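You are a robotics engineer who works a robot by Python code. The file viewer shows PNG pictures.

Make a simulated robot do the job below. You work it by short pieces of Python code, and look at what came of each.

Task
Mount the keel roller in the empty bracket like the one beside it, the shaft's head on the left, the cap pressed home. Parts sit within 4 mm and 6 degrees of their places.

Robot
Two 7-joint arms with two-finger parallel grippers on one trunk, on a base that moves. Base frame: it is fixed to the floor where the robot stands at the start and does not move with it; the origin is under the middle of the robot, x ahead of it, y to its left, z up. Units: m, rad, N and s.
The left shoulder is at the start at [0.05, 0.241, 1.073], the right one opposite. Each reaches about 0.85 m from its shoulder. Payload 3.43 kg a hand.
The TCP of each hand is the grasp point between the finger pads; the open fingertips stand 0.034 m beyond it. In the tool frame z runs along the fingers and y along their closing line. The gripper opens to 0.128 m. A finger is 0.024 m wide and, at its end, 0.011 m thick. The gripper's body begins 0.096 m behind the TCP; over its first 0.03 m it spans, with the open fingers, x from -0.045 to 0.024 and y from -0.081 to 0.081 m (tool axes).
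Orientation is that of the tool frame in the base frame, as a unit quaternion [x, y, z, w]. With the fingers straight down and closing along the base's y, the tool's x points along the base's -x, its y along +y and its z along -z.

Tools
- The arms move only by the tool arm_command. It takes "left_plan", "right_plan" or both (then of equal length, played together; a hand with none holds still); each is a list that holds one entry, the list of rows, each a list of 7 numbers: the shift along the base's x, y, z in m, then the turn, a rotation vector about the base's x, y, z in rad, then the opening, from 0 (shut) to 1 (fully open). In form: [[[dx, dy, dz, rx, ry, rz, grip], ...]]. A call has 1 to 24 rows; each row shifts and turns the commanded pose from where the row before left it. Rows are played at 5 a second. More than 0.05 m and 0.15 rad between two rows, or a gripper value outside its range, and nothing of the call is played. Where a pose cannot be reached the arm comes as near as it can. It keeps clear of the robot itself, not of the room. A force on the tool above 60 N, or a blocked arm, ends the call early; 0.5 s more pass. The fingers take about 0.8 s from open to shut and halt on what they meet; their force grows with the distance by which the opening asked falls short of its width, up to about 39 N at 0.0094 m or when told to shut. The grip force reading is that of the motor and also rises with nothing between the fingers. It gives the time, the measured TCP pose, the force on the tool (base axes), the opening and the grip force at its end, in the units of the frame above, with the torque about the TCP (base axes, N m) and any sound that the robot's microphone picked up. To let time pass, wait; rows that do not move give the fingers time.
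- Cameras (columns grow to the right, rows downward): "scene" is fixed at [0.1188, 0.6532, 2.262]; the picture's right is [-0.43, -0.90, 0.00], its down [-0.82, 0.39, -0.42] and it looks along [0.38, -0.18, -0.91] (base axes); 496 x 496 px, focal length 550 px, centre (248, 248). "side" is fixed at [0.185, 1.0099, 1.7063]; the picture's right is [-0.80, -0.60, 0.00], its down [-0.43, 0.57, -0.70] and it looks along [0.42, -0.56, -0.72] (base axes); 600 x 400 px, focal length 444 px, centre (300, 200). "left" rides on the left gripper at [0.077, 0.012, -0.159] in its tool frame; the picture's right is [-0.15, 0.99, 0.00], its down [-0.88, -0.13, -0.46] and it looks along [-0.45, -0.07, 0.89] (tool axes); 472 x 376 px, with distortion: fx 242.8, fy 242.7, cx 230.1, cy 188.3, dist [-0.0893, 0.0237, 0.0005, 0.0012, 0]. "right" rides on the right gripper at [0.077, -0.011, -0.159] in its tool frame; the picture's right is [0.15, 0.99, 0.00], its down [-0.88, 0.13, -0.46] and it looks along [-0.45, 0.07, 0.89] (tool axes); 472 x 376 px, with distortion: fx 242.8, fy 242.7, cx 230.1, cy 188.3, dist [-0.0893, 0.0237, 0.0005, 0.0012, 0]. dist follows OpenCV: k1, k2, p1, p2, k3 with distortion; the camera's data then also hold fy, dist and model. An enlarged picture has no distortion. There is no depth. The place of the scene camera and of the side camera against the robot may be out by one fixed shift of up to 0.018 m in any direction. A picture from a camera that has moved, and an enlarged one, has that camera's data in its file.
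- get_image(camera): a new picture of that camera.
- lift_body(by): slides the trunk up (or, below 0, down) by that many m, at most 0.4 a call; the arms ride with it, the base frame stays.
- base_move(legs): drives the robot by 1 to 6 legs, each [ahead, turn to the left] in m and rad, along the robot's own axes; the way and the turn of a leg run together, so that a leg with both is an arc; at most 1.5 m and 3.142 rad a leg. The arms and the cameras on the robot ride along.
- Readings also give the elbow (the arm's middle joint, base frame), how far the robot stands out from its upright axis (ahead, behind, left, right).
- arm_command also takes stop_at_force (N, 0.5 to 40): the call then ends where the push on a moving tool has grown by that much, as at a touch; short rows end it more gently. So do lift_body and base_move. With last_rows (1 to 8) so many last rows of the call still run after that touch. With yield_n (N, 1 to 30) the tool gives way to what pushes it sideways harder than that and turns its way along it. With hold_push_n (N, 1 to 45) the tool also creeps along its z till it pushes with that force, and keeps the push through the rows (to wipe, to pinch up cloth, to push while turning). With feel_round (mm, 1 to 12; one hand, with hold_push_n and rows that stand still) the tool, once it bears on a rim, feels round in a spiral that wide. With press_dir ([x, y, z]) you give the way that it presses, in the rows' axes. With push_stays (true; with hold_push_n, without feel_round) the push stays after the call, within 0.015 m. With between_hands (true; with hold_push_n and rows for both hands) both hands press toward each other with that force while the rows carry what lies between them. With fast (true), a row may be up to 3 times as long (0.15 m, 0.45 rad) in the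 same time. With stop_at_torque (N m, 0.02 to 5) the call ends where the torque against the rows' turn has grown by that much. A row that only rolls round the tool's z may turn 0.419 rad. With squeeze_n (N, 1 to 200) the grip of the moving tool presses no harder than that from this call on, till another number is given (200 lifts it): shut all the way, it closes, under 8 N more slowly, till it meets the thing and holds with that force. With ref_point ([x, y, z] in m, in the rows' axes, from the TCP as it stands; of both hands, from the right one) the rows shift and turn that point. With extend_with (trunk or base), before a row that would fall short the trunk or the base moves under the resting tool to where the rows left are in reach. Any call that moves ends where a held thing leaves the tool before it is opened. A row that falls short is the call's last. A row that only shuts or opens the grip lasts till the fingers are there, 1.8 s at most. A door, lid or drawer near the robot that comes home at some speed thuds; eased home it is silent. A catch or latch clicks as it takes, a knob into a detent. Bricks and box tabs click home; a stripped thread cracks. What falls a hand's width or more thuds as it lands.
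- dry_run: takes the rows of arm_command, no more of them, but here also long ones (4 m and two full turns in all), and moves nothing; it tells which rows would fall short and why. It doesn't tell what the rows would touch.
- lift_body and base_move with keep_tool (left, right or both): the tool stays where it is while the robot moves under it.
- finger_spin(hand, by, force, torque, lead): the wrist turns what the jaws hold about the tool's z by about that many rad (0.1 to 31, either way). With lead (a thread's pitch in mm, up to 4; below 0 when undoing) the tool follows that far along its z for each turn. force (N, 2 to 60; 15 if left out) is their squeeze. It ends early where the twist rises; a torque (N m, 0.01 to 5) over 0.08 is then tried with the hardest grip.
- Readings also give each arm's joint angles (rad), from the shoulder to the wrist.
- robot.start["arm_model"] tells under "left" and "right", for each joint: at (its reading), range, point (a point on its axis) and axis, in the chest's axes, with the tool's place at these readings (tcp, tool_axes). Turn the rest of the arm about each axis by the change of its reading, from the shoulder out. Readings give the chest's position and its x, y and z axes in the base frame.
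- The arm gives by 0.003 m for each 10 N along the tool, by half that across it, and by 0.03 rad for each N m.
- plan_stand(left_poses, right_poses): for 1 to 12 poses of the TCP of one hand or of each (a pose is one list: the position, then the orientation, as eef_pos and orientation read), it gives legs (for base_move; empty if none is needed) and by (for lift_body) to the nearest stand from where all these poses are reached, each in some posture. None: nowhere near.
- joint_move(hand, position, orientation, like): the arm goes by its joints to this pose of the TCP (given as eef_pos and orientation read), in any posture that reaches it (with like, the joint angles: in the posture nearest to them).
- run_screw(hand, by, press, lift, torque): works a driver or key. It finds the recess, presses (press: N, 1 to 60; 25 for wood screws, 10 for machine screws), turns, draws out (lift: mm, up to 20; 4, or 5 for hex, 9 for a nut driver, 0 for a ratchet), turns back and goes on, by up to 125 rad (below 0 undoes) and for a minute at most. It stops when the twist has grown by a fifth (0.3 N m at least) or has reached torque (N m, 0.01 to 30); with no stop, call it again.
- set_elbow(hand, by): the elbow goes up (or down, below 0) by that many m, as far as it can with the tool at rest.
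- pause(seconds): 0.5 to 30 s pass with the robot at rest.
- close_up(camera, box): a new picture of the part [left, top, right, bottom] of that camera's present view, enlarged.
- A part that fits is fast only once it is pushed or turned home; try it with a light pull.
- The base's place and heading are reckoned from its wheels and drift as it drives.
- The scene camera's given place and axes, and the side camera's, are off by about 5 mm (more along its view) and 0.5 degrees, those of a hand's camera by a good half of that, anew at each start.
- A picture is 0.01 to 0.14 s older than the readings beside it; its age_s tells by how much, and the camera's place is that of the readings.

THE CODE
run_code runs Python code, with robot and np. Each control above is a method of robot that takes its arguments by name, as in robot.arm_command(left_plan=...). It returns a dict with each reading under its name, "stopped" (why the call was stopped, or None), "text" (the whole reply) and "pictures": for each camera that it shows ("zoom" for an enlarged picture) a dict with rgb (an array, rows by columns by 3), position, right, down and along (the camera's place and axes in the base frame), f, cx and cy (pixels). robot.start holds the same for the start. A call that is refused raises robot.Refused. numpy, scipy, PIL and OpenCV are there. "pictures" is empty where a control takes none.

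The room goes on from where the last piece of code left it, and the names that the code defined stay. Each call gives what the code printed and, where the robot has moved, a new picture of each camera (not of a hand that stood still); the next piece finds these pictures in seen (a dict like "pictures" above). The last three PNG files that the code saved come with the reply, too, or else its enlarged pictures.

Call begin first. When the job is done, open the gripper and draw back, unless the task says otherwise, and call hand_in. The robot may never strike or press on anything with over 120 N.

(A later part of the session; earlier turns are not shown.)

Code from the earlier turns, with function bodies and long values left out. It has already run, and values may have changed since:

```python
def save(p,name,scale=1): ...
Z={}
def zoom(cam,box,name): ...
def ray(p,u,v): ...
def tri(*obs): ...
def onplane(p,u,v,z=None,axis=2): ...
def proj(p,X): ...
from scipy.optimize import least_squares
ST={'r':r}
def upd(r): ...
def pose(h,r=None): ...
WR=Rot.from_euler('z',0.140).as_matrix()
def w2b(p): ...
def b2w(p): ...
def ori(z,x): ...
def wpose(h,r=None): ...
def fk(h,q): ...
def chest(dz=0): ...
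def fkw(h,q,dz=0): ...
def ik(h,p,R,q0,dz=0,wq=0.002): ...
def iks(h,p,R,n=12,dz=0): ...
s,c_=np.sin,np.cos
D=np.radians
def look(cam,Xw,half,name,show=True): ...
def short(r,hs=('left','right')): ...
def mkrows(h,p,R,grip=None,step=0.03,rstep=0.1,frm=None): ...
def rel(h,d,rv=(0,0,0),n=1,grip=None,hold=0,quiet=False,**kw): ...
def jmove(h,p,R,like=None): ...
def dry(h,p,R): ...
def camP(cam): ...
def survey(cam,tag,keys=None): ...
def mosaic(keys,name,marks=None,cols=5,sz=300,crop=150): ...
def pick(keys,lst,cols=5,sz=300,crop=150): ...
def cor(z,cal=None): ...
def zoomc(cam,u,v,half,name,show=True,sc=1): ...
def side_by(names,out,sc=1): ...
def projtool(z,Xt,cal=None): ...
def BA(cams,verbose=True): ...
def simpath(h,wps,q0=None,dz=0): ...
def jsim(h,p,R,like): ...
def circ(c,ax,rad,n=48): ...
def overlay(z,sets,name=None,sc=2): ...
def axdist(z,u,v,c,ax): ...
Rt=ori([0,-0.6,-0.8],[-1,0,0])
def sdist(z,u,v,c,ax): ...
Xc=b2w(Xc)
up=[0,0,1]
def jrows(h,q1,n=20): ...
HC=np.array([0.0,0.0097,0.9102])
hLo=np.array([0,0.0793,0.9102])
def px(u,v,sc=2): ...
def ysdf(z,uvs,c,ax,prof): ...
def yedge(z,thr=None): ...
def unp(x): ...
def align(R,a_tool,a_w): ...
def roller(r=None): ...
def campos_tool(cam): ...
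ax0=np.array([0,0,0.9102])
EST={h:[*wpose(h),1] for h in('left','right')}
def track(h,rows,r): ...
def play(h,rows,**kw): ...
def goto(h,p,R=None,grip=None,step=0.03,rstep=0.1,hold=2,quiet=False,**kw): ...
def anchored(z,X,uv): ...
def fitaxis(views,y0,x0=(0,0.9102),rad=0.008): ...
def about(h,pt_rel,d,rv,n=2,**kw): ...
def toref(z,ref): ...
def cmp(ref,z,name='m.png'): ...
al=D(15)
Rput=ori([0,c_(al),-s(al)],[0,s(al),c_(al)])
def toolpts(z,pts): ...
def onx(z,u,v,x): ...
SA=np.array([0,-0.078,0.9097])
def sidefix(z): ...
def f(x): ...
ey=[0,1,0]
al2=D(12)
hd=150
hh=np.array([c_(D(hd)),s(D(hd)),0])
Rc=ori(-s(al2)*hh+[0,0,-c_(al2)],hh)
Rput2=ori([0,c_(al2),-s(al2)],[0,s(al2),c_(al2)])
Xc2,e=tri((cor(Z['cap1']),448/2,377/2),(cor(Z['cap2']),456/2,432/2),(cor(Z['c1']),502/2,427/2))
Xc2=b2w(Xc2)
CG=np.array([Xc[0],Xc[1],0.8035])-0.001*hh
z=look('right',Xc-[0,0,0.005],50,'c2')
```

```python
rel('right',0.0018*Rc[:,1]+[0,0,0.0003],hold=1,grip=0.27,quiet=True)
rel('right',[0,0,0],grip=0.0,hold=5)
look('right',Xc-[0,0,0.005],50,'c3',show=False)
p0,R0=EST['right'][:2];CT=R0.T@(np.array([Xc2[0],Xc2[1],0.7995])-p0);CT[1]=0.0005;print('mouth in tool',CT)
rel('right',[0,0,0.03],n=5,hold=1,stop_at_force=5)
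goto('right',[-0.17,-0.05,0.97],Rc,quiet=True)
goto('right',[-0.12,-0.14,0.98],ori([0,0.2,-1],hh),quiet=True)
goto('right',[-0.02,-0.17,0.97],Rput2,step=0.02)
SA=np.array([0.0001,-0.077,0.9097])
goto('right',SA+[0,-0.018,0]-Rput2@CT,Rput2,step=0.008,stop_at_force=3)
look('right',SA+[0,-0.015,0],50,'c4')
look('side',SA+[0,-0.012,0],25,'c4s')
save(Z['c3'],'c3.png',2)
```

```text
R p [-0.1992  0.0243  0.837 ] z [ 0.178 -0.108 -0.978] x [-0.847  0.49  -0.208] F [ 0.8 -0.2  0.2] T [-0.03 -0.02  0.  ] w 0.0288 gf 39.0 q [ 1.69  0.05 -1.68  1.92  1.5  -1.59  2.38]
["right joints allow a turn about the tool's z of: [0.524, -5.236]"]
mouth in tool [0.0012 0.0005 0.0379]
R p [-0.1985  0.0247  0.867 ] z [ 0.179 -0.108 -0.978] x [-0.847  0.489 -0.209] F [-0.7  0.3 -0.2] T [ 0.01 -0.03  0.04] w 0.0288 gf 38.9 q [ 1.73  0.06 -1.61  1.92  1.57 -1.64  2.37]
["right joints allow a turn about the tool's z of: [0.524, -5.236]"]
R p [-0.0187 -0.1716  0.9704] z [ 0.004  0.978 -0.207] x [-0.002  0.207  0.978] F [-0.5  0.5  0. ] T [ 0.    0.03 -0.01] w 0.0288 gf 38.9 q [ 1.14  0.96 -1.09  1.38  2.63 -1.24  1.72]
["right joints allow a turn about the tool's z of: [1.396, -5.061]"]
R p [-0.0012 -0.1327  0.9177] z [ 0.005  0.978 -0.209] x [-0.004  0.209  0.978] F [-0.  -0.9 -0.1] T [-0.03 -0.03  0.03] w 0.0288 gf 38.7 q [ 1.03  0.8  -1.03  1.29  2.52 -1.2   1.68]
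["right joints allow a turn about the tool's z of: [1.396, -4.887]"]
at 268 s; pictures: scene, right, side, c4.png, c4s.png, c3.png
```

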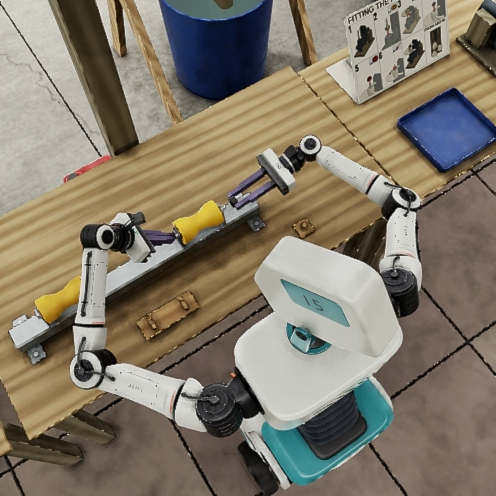

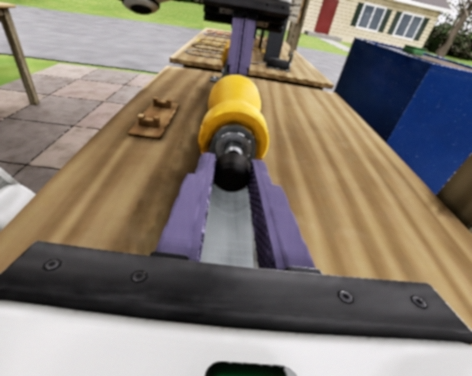

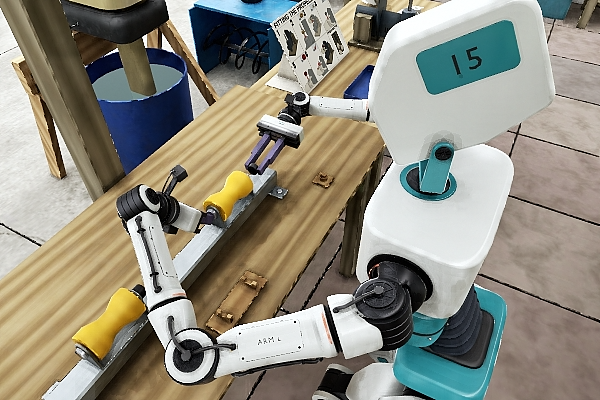

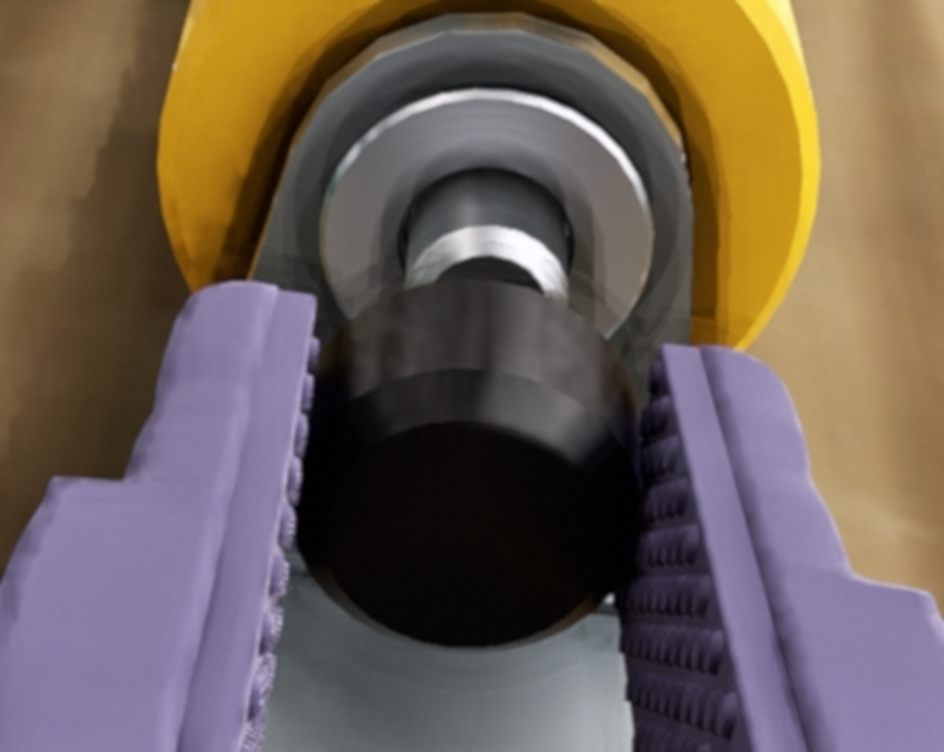

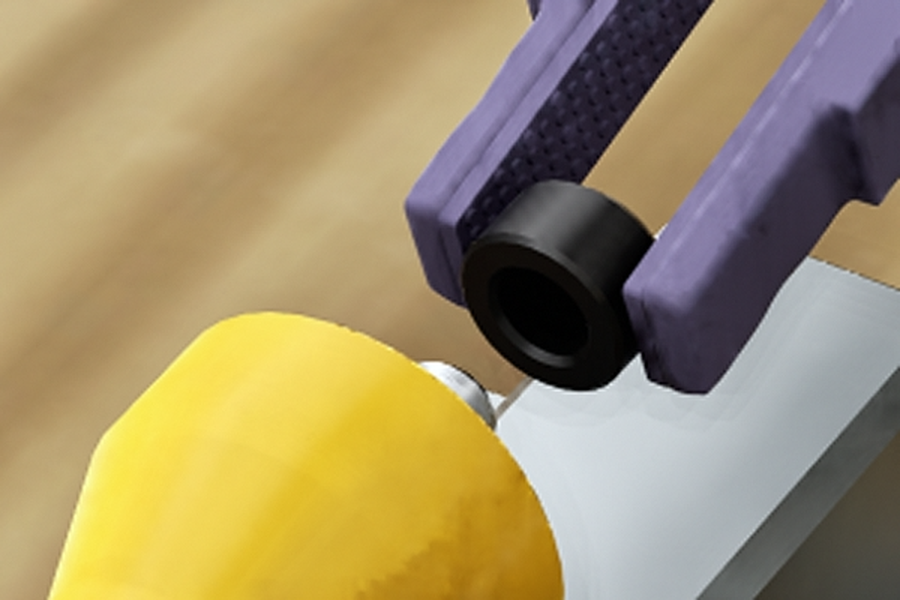

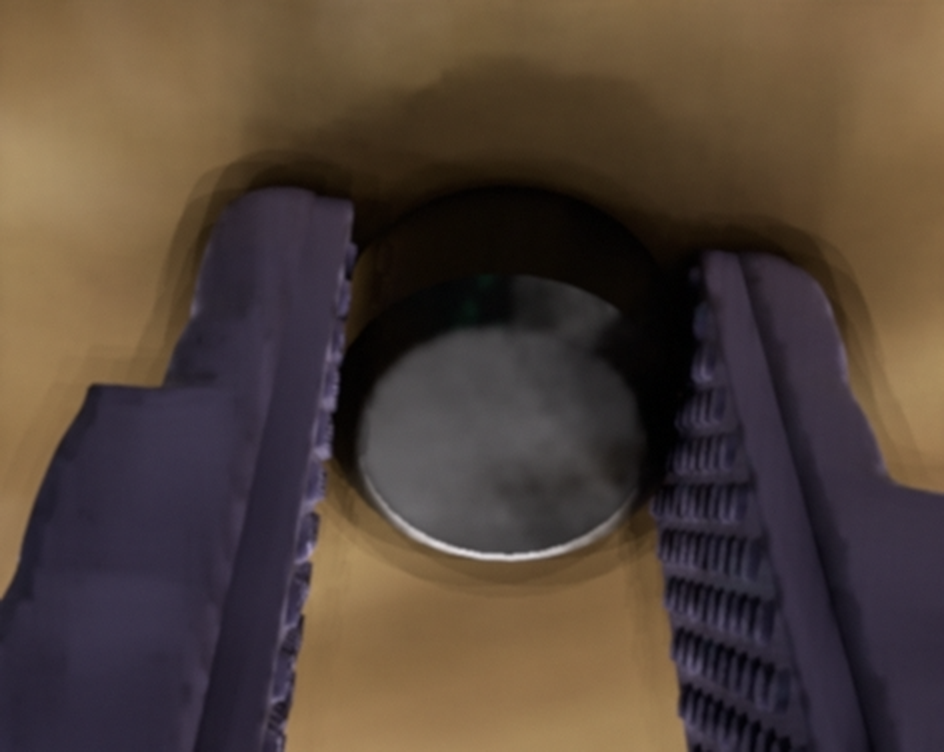

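```python
uv=np.array([498,440])/2-[Z['c3']['cx'],Z['c3']['cy']]+[Z['c4']['cx'],Z['c4']['cy']];print(uv*2)
WAo=np.array([0,-0.0632,0.9092])
za=anchored(Z['c4'],WAo,(486/2,237/2));zb=sidefix(Z['c4s'])
print('anchor shift',WR.T@(za['position']-cor(Z['c4'])['position']))
def f(x):
    return np.r_[(proj(cor(za),w2b(x+[0,-0.0183,0]))-uv),(proj(cor(zb),w2b(x))-np.array([539,317])/1.5)]
so=least_squares(f,SA+[0,-0.02,0],x_scale=1e-3);cm=so.x;print('mouth',cm,so.fun,'by pose',EST['right'][0]+EST['right'][1]@CT)
overlay(za,[circ(WAo,ey,0.0086),circ(WAo,ey,0.0165),circ(cm-[0,0.0183,0],ey,0.012),circ(cm-[0,0.0153,0],ey,0.0148),circ(cm-[0,0.001,0],ey,0.0148),circ([0,-0.075,0.9097],ey,0.008)],'m.png')
overlay(zb,[circ(cm,ey,0.009),circ(cm-[0,0.001,0],ey,0.0148),circ(cm-[0,0.0153,0],ey,0.0148),circ([0,-0.075,0.9097],ey,0.008)],'n.png',sc=1.5);
```

```text
[460.2 534. ]
anchor shift [ 0.0008 -0.0001 -0.0001]
mouth [-0.0015 -0.0969  0.9104] [ 0.7406 -0.2641  0.9709  0.4882] by pose [-0.     -0.0951  0.91  ]
at 268 s; pictures: m.png, n.png
```

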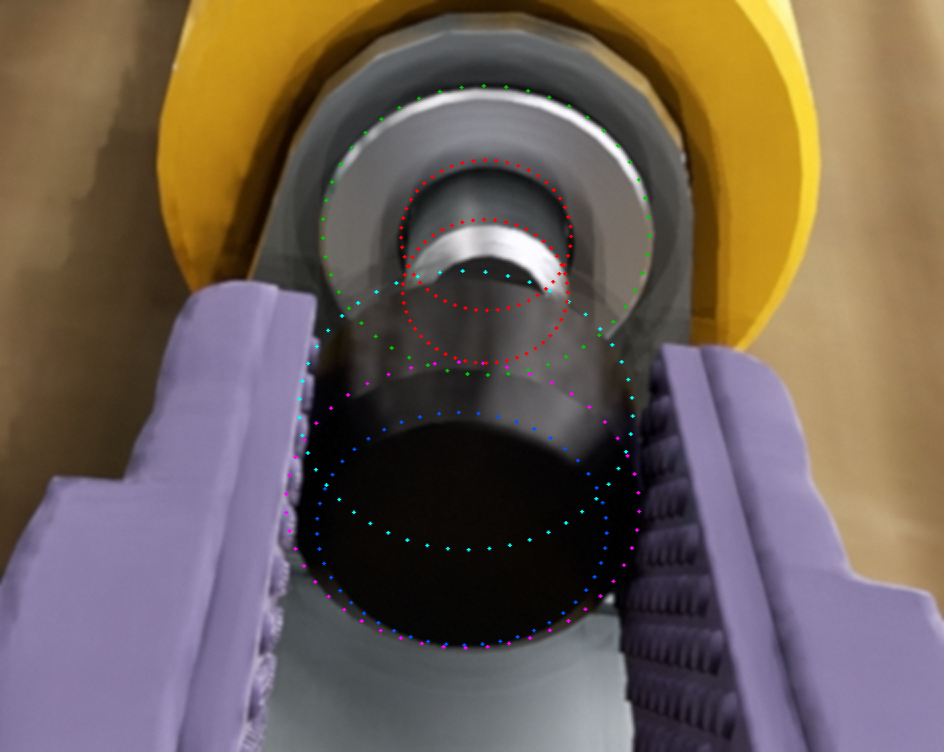

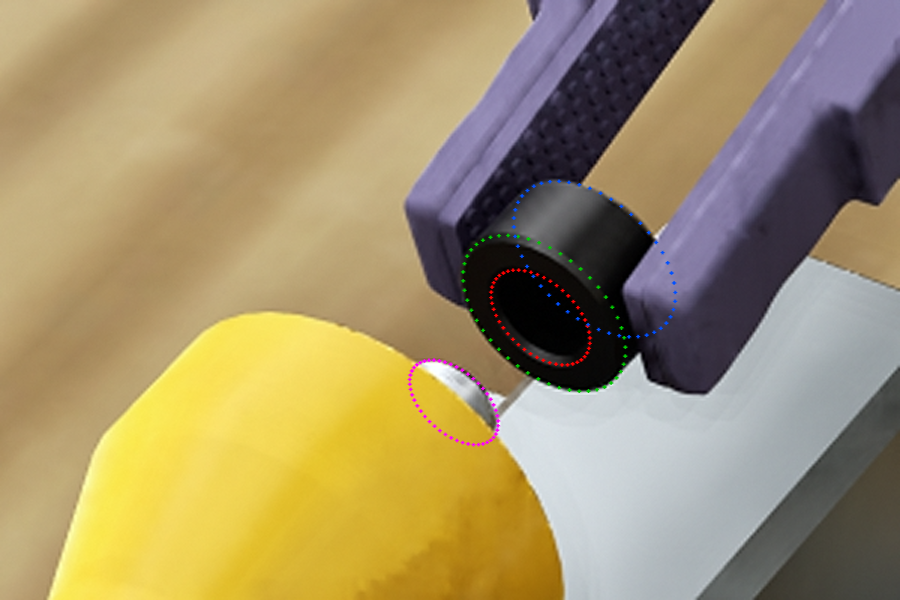

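```python
rel('right',[0.0013,0.017,-0.0006],n=9,hold=2,stop_at_force=3)
look('right',SA+[0,-0.005,0],45,'c5')
if not ST['r']['stopped']:
    r=rel('right',[0,0.014,0],n=14,hold=2,stop_at_force=4);short(r,['left'])
    look('right',SA+[0,0.0,0],45,'c6')
```

```text
R p [ 0.0001 -0.1163  0.9147] z [ 0.005  0.978 -0.209] x [-0.004  0.209  0.978] F [ 0.1 -0.1 -0.5] T [-0.01  0.   -0.02] w 0.0288 gf 38.5 q [ 1.03  0.78 -1.03  1.31  2.5  -1.17  1.69]
["right joints allow a turn about the tool's z of: [1.396, -4.887]"]
R p [ 0.0005 -0.1026  0.9169] z [ 0.002  0.978 -0.209] x [-0.004  0.209  0.978] F [-1.6  0.   0.3] T [ 0.02 -0.01  0.03] w 0.0288 gf 38.6 q [ 1.04  0.76 -1.04  1.32  2.49 -1.14  1.71]
["right joints allow a turn about the tool's z of: [1.396, -4.887]"]
L p [0.0006 0.1201 0.9301] z [ 0.007 -0.633 -0.774] x [ 0.    -0.774  0.633] F [-0.6 -0.1  0.6] T [-0.01 -0.04 -0.02] w 0.0006 gf 0.0 q [ 1.31  0.7  -1.02  1.45  1.84 -1.46  2.29]
["right joints allow a turn about the tool's z of: [1.396, -4.887]"]
at 274 s; pictures: scene, right, side, c5.png, c6.png
```

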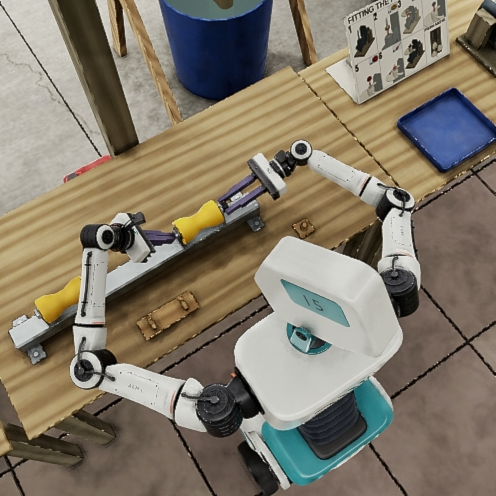

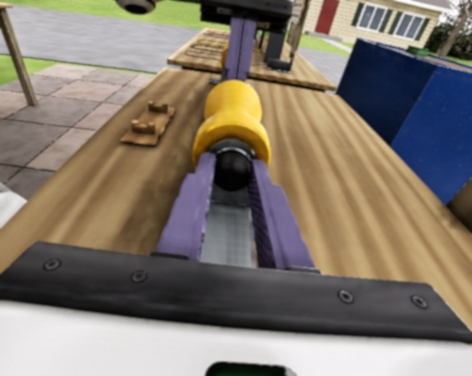

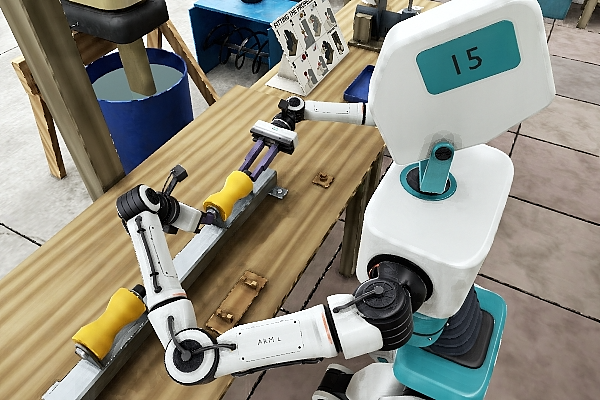

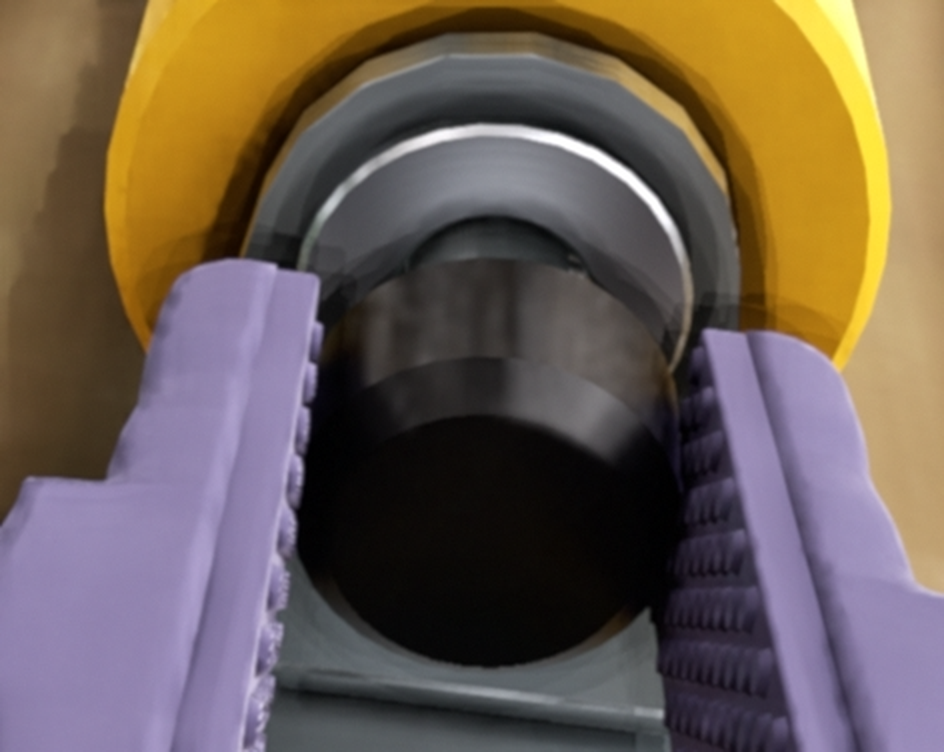

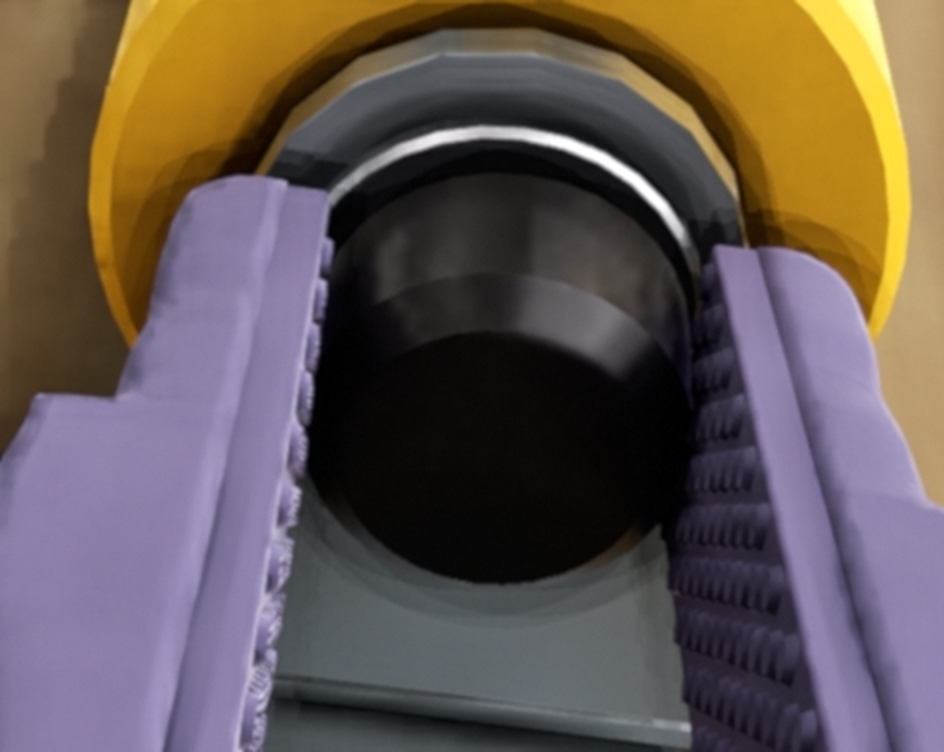

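```python
print(ST['r']['text'])
for i in range(8):
    r=rel('left',[0,-0.0015,0],n=2,hold=2,quiet=True)
    F=WR.T@np.array(r['left_wrist_force']);print('L',wpose('left')[0],F.round(1),'R F',(WR.T@np.array(r['right_wrist_force'])).round(1),r['stopped'])
    if F[1]>24 or r['stopped']: break
look('left',hLo,45,'c7')
```

```text
time: 274.1
left_eef_pos: [0.8023, 0.5947, 0.9301]
left_orientation: [0.712, -0.617, 0.256, 0.218]
left_wrist_force: [-0.6, -0.2, 0.6]
left_mean force: [0.25, 0.29, -0.5]
left_wrist_torque: [0.0, -0.04, -0.02]
left_width: 0.0006
left_grasp_force: 0.0
left_joint angles: [1.306, 0.705, -1.019, 1.447, 1.836, -1.461, 2.286]
left_elbow: [0.5227, 0.8605, 1.0189]
right_eef_pos: [0.8333, 0.3742, 0.9169]
right_orientation: [0.509, 0.587, 0.414, -0.473]
right_wrist_force: [-1.6, -0.2, 0.3]
right_mean force: [-0.99, -0.79, 0.03]
right_wrist_torque: [0.02, -0.01, 0.03]
right_width: 0.0288
right_grasp_force: 38.6
right_joint angles: [1.038, 0.756, -1.04, 1.316, 2.491, -1.143, 1.707]
right_elbow: [0.6047, -0.0023, 0.9601]
right joints allow a turn about the tool's z of: [1.396, -4.887]
trunk travel left (down, up): [-0.243, 0.158]
robot x, y, heading: [0.2846, 0.4003, 0.133]
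stands out: [0.603, 0.28, 0.502, 0.512]
chest position: [0.2872, 0.3993, 1.0723]
chest axes: [[0.9913, 0.1317, 0.0001], [-0.1317, 0.9913, 0.0], [-0.0001, -0.0001, 1.0]]
L [-0.0016  0.1185  0.9285] [0.3 1.9 0.2] R F [-2.1  0.3 -0.4] None
L [-0.0014  0.1186  0.9298] [-0.1  3.7 -0.6] R F [-2.   0.9  0.5] None
L [-0.0011  0.1185  0.9296] [ 0.2  5.7 -0.2] R F [-1.1  0.4 -0.4] None
L [-0.0012  0.1184  0.9298] [-0.6  8.9  0.3] R F [-1.3  0.7 -0.3] None
L [-0.0009  0.1184  0.9301] [-0.1 11.1  0.4] R F [-1.9 -0.  -0.1] None
L [0.0014 0.1198 0.9305] [ 0.1 13.5  0. ] R F [-0.6 -0.5  0. ] None
L [0.0017 0.1196 0.9305] [-0.5 17.2 -0.9] R F [-1.1  0.3 -0.5] None
L [0.0017 0.1196 0.9305] [-0.2 19.2  0.5] R F [-0.7  0.1  0.1] None
at 281 s; pictures: scene, side, c7.png
```

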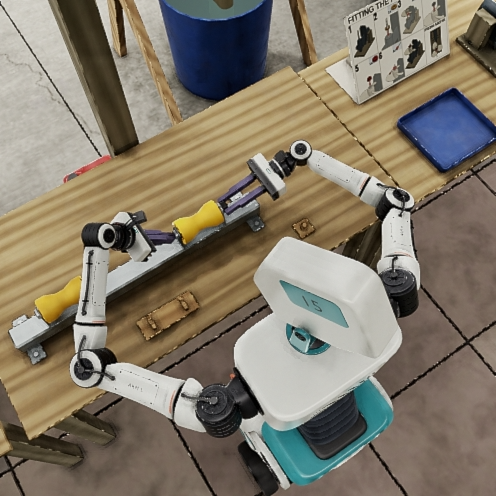

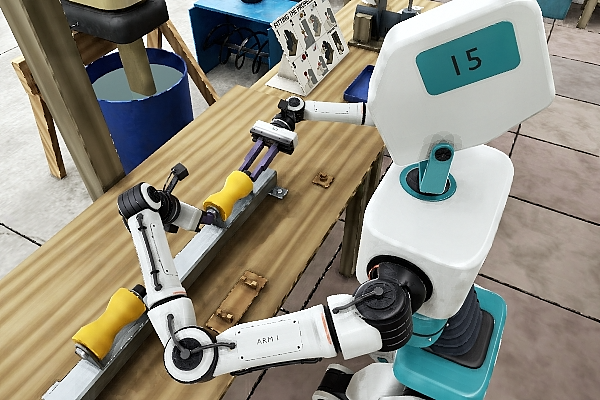

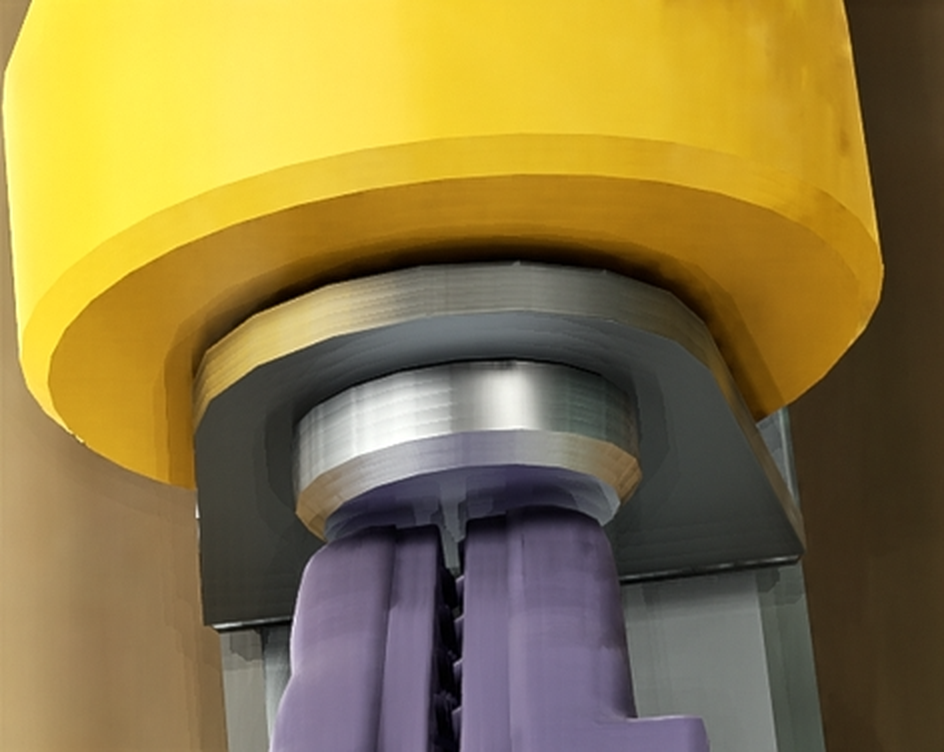

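```python
def meanF(r,h): return WR.T@np.array(r.get(h+'_mean force',r[h+'_wrist_force']))
def sounds(r): return [l for l in r['text'].split('\n') if not any(l.startswith(k) for k in('left_','right_','time','trunk','robot x','stands','chest','left joints','right joints'))]
r=rel('left',[0,-0.0065,0],n=5,hold=3,quiet=True);print(meanF(r,'left'),sounds(r))
for i in range(16):
    r=rel('right',[0,0.001,0],n=1,hold=3,quiet=True)
    FR=meanF(r,'right');print(i,'R',wpose('right')[0],FR.round(1),'L',wpose('left')[0],meanF(r,'left').round(1),sounds(r))
    if FR[1]<-26 or r['stopped']: break
look('right',SA+[0,0.0,0],45,'c8')
```

```text
[-0.2318 29.7434 -0.79  ] []
0 R [ 0.0012 -0.1004  0.9163] [-2.6 -3.   0.4] L [0.001  0.1187 0.9293] [-0.3 30.4 -0.4] []
1 R [ 0.0011 -0.1003  0.9162] [-2.6 -5.4  0.8] L [0.001  0.1187 0.9293] [-0.  30.6 -0.3] []
2 R [ 0.0005 -0.0996  0.9159] [-3.9 -7.3 -0.3] L [0.001  0.1187 0.9294] [-0.3 30.9 -0.6] []
3 R [ 0.0005 -0.0996  0.9159] [-4.1 -7.5 -0. ] L [0.001  0.1187 0.9294] [-0.2 30.9 -0.6] []
4 R [ 0.0005 -0.0995  0.916 ] [-4.4 -9.5  0.3] L [0.001  0.1187 0.9294] [-0.4 31.  -0.8] []
5 R [ 0.0006 -0.0997  0.9159] [ -3.3 -12.3  -0.1] L [0.001  0.1187 0.9294] [-0.1 31.5 -0.8] ['heard: snap']
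6 R [ 0.0006 -0.0997  0.9159] [ -3.6 -14.9   1.1] L [0.001  0.1187 0.9295] [ 0.  31.5 -0.5] []
7 R [ 0.0006 -0.0997  0.9159] [ -5.3 -16.3   1.7] L [0.0009 0.1187 0.9295] [-0.2 32.  -0.6] []
8 R [ 0.0006 -0.0996  0.9159] [ -5.4 -18.8   1.9] L [0.001  0.1187 0.9295] [-0.  31.8 -0.7] []
9 R [ 0.0006 -0.0996  0.9159] [ -7.1 -20.4   1.9] L [0.0009 0.1187 0.9296] [ 0.1 31.9 -1. ] []
10 R [ 0.0006 -0.0996  0.9159] [ -7.1 -22.9   2. ] L [0.0009 0.1186 0.9297] [-0.  32.7 -0.9] []
11 R [ 0.0005 -0.0995  0.9159] [ -7.3 -25.4   2.2] L [0.0009 0.1186 0.9297] [ 0.3 33.  -0.9] []
12 R [ 0.0005 -0.0994  0.9159] [ -7.3 -25.2   2.3] L [0.0009 0.1186 0.9297] [-0.  32.4 -1.1] []
13 R [ 0.0006 -0.0995  0.916 ] [ -8.8 -26.8   1.2] L [0.0009 0.1186 0.9297] [ 0.2 32.5 -1. ] []
at 296 s; pictures: scene, side, c8.png
```

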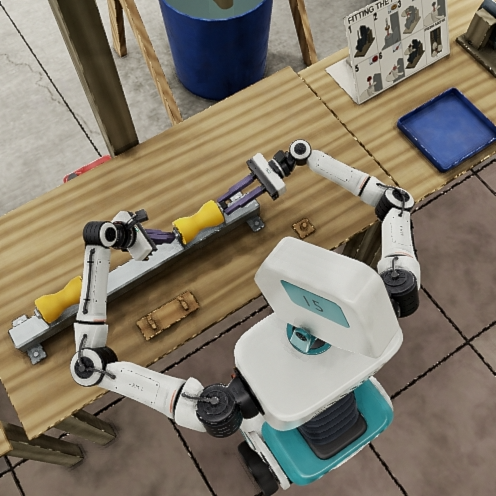

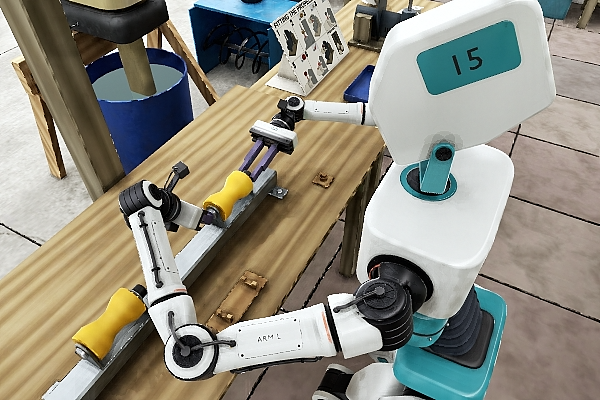

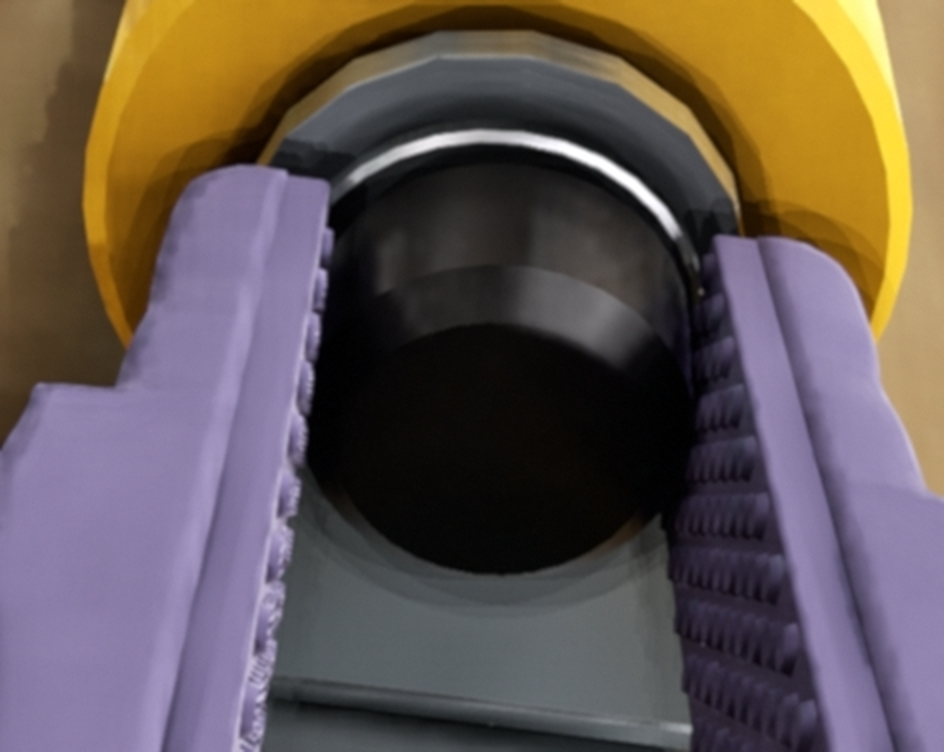

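```python
r=rel('right',[0,-0.013,0],n=6,hold=3,quiet=True);print(wpose('right')[0],meanF(r,'right').round(1),sounds(r))
r=rel('left',[0,0.0185,0],n=8,hold=3,quiet=True);print(wpose('left')[0],meanF(r,'left').round(1),meanF(r,'right').round(1),sounds(r))
for i in range(5):
    r=rel('right',[0,-0.001,0],n=1,hold=3,quiet=True)
    FR=meanF(r,'right');print(i,'R',wpose('right')[0],FR.round(1),sounds(r))
    if FR[1]>4.5 or r['stopped']: break
look('right',SA+[0,0.0,0],45,'c9')
```

```text
[ 0.0003 -0.0998  0.9159] [-3.3 -5.6  0.4] []
[-0.0015  0.1192  0.9307] [-0.2  0.4  0.2] [-2.4 -1.9  0.1] []
0 R [ 0.001  -0.1009  0.9167] [-3.5 -1.9  1.4] []
1 R [ 0.0009 -0.101   0.9167] [-0.1  2.6  0.6] []
2 R [ 0.001  -0.101   0.9167] [-1.9  3.2  0.2] []
3 R [ 0.001  -0.101   0.9167] [-1.8  5.3 -0.2] []
at 304 s; pictures: scene, side, c9.png
```

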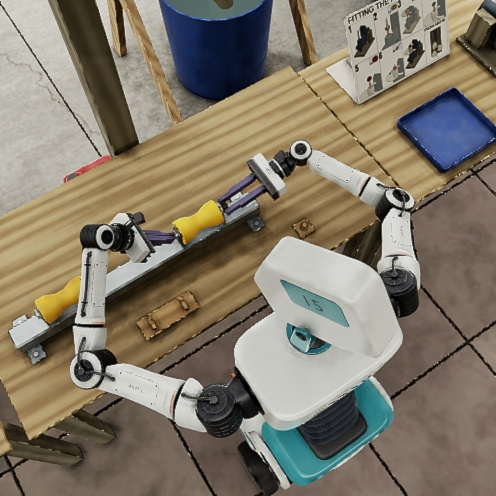

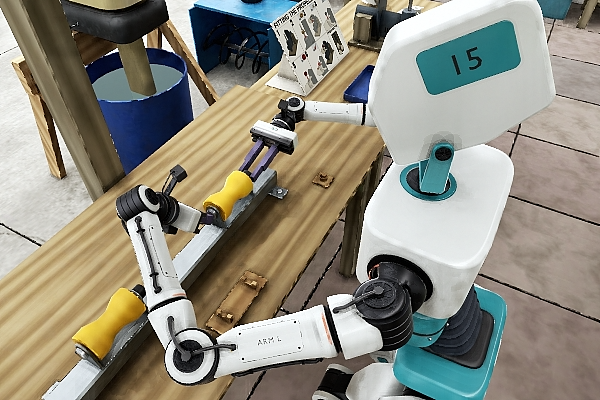

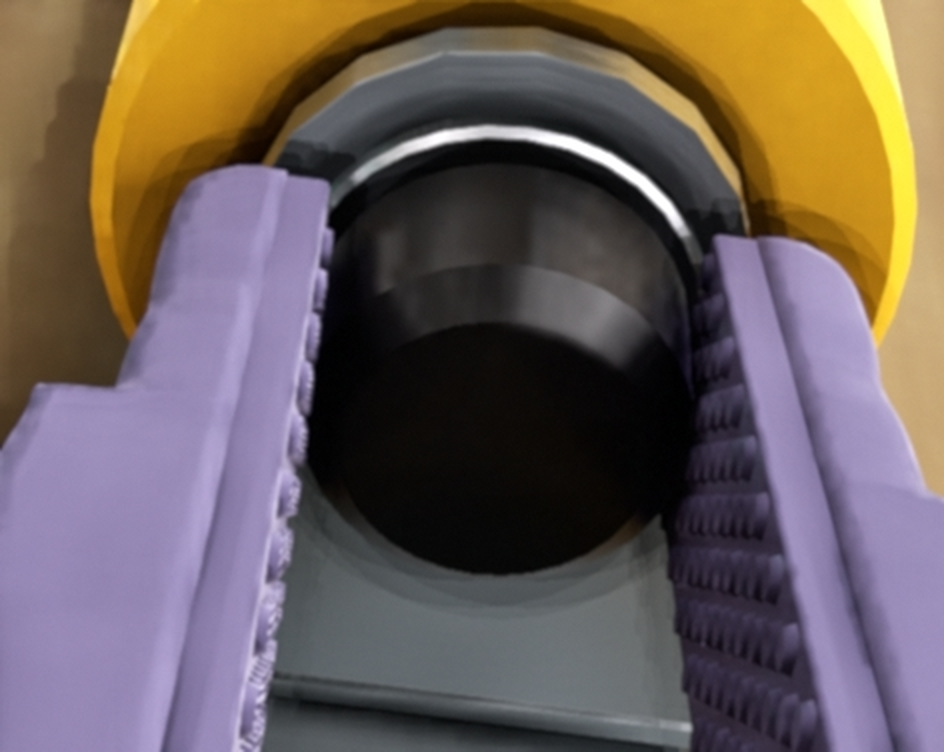

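```python
rel('right',[0,0.0025,0],n=2,hold=2,quiet=True)
rel('right',[0,0,0],grip=0.26,hold=3,quiet=True)
rel('right',[0,0,0],grip=0.45,hold=2,quiet=True)
rel('right',[0,-0.05,0.012],n=5,stop_at_force=5)
for h in EST: EST[h]=[*wpose(h),1]
goto('right',[-0.10,-0.36,1.06],ori([0.1,0.4,-0.9],[-0.6,0.8,0]),grip=1.0)
rel('left',[0,0.04,0.03],n=4,stop_at_force=5)
goto('left',[-0.02,0.15,1.04],ori([0.2,-0.2,-1],[-1,0,0]),grip=1.0,squeeze_n=200)
goto('left',[0.0,0.085,1.01],ori([0.2,-0.05,-1],[-1,0,0]))
look('left',hLo,45,'f1')
goto('left',[0.0,-0.095,1.0],ori([0.2,-0.05,-1],[-1,0,0]))
look('left',[0,-0.075,0.911],45,'f2')
look('side',HC,55,'f3')
```

```text
R p [ 0.0019 -0.153   0.9277] z [ 0.004  0.978 -0.208] x [-0.005  0.208  0.978] F [ 0.9  0.4 -0.1] T [-0.02 -0.01  0.01] w 0.0573 gf 0.0 q [ 1.05  0.82 -1.01  1.26  2.53 -1.26  1.68]
["right joints allow a turn about the tool's z of: [1.396, -4.887]"]
R p [-0.1017 -0.3594  1.0617] z [ 0.1    0.404 -0.909] x [-0.646  0.722  0.25 ] F [-0.6  0.1 -0.2] T [ 0.01 -0.   -0.02] w 0.1275 gf 0.1 q [ 1.66  1.17 -1.    1.54  1.96 -1.94  1.45]
["right joints allow a turn about the tool's z of: [1.571, -4.363]"]
L p [0.0004 0.16   0.9589] z [ 0.008 -0.633 -0.774] x [ 0.003 -0.774  0.633] F [-0.4 -0.4  0.7] T [-0.02 -0.01 -0.02] w 0.0006 gf 0.0 q [ 1.35  0.76 -0.97  1.4   1.88 -1.57  2.25]
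["left joints allow a turn about the tool's z of: [5.236, -0.698]"]
L p [-0.0208  0.1504  1.0414] z [ 0.193 -0.188 -0.963] x [-0.981 -0.038 -0.189] F [ 0.  -0.5  0.5] T [0.04 0.   0.  ] w 0.1281 gf 0.1 q [ 1.76  0.63 -1.19  1.54  1.67 -1.79  0.99]
["left joints allow a turn about the tool's z of: [3.84, -1.92]"]
L p [-0.0009  0.0863  1.0104] z [ 0.198 -0.053 -0.979] x [-0.98  -0.01  -0.198] F [-0.5  0.8  0.1] T [0.   0.01 0.  ] w 0.1281 gf 0.0 q [ 1.76  0.38 -1.3   1.41  1.55 -1.8   1.04]
["left joints allow a turn about the tool's z of: [4.014, -1.92]"]
L p [-0.     -0.0962  1.0005] z [ 0.196 -0.049 -0.979] x [-0.981 -0.01  -0.196] F [-0.7  0.9 -0.4] T [-0.02  0.03 -0.01] w 0.1281 gf 0.0 q [ 1.81 -0.17 -1.36  0.9   1.5  -1.71  1.08]
["left joints allow a turn about the tool's z of: [4.014, -1.92]"]
at 322 s; pictures: scene, right, left, side, f1.png, f2.png, f3.png
```

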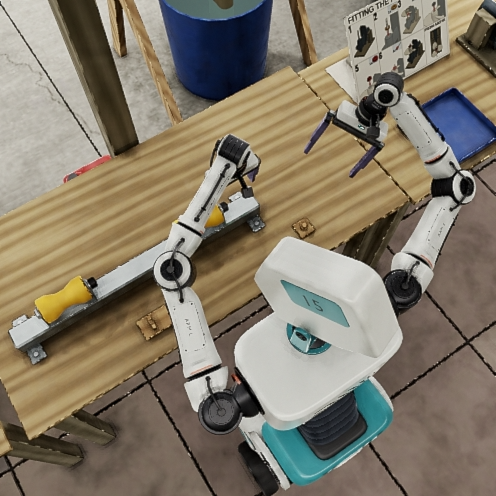

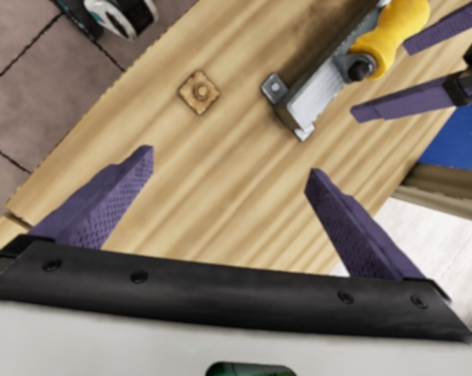

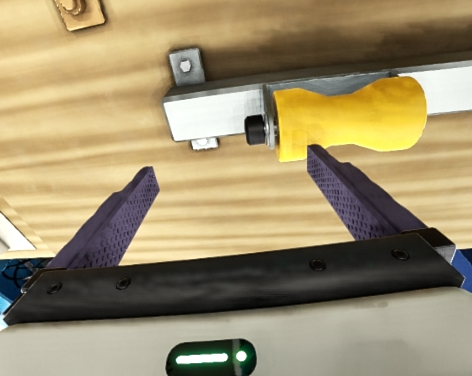

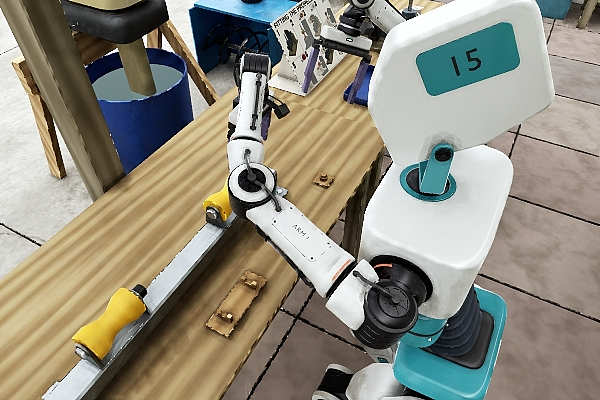

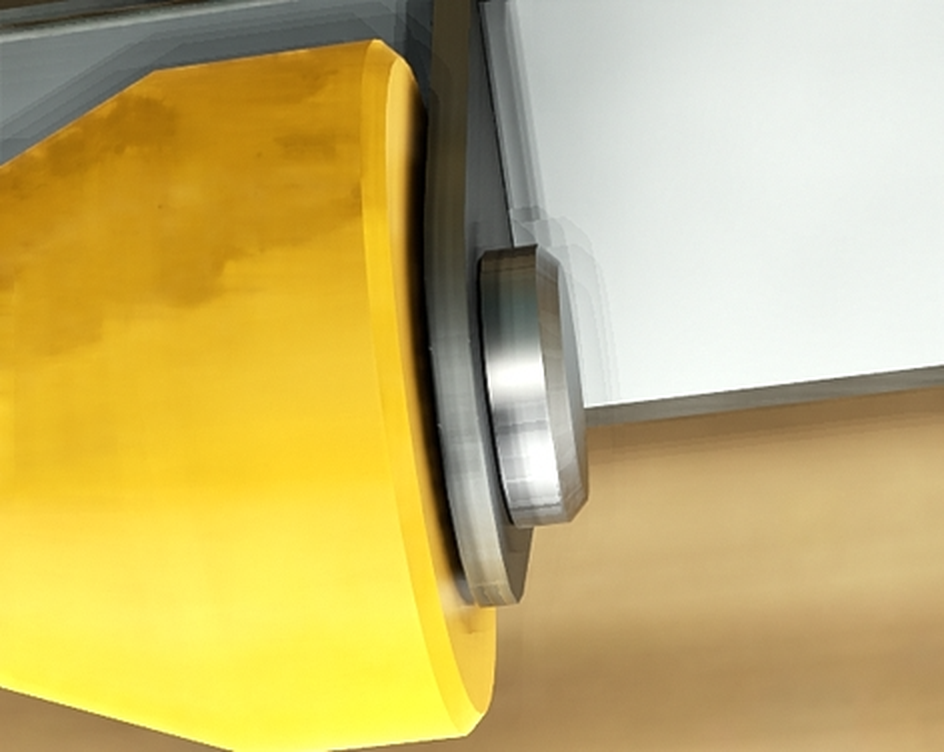

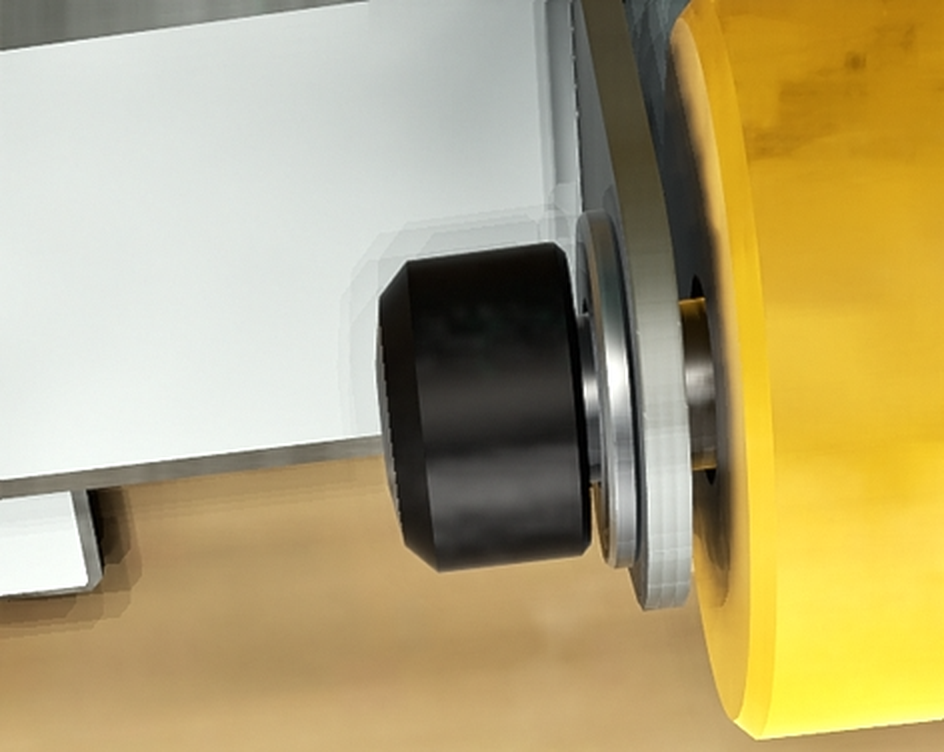

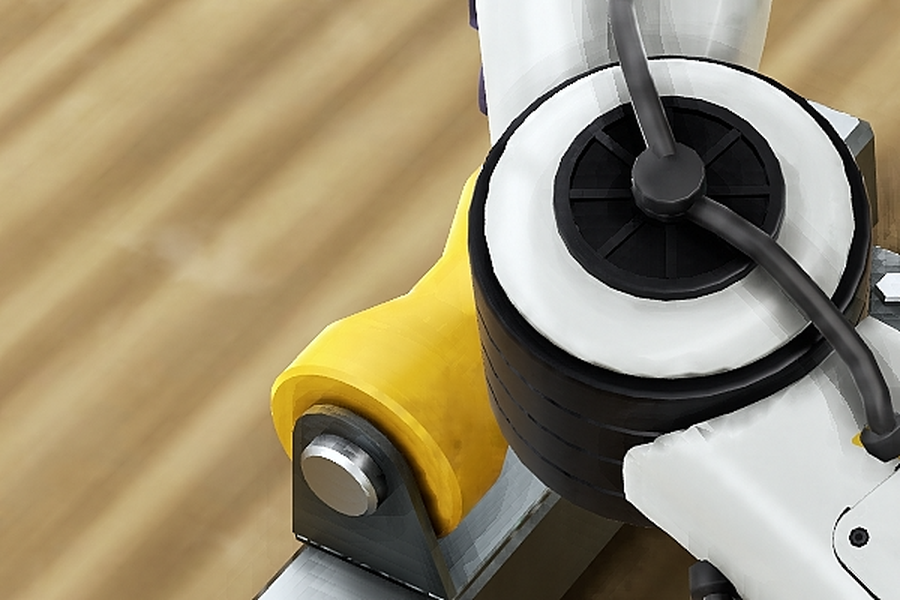

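```python
for n,uv in dict(capend=(389,418),capmouth=(575,400),ear_o=(644,604),ear_i=(689,600)).items(): print(n,np.round(sdist(Z['f2'],uv[0]/2,uv[1]/2,ax0,[0,1,0]),4))
goto('left',[-0.05,0.05,1.08],ori([0.2,-0.2,-1],[-1,0,0]),quiet=True)
goto('left',[-0.17,0.33,1.08],Rt)
r=upd(robot.pause(seconds=2));short(r)
look('side',[0,0.2,0.9],150,'f4')
look('scene',[0,0.1,0.88],170,'f5')
```

```text
capend [ 0.0003 -0.0813]
capmouth [-0.0001 -0.0633]
ear_o [-0.0203 -0.0584]
ear_i [-0.0204 -0.0541]
L p [-0.17    0.3303  1.0796] z [-0.003 -0.602 -0.798] x [-1.     0.003  0.001] F [-0.3  0.1 -0.4] T [ 0.04  0.01 -0.02] w 0.1281 gf 0.1 q [ 1.54  1.34 -0.87  1.67  2.28 -1.9   0.68]
["left joints allow a turn about the tool's z of: [3.665, -2.269]"]
L p [-0.1699  0.3303  1.0797] z [-0.003 -0.602 -0.798] x [-1.     0.003  0.001] F [ 0.4 -0.9 -0.2] T [-0.03  0.    0.01] w 0.1281 gf 0.2 q [ 1.54  1.34 -0.87  1.67  2.28 -1.91  0.68]
R p [-0.1016 -0.3593  1.0616] z [ 0.098  0.404 -0.909] x [-0.644  0.722  0.252] F [-0.6  1.1  0. ] T [-0.02  0.   -0.01] w 0.1275 gf 0.0 q [ 1.66  1.18 -1.01  1.54  1.96 -1.93  1.44]
at 329 s; pictures: scene, left, side, f4.png, f5.png
```

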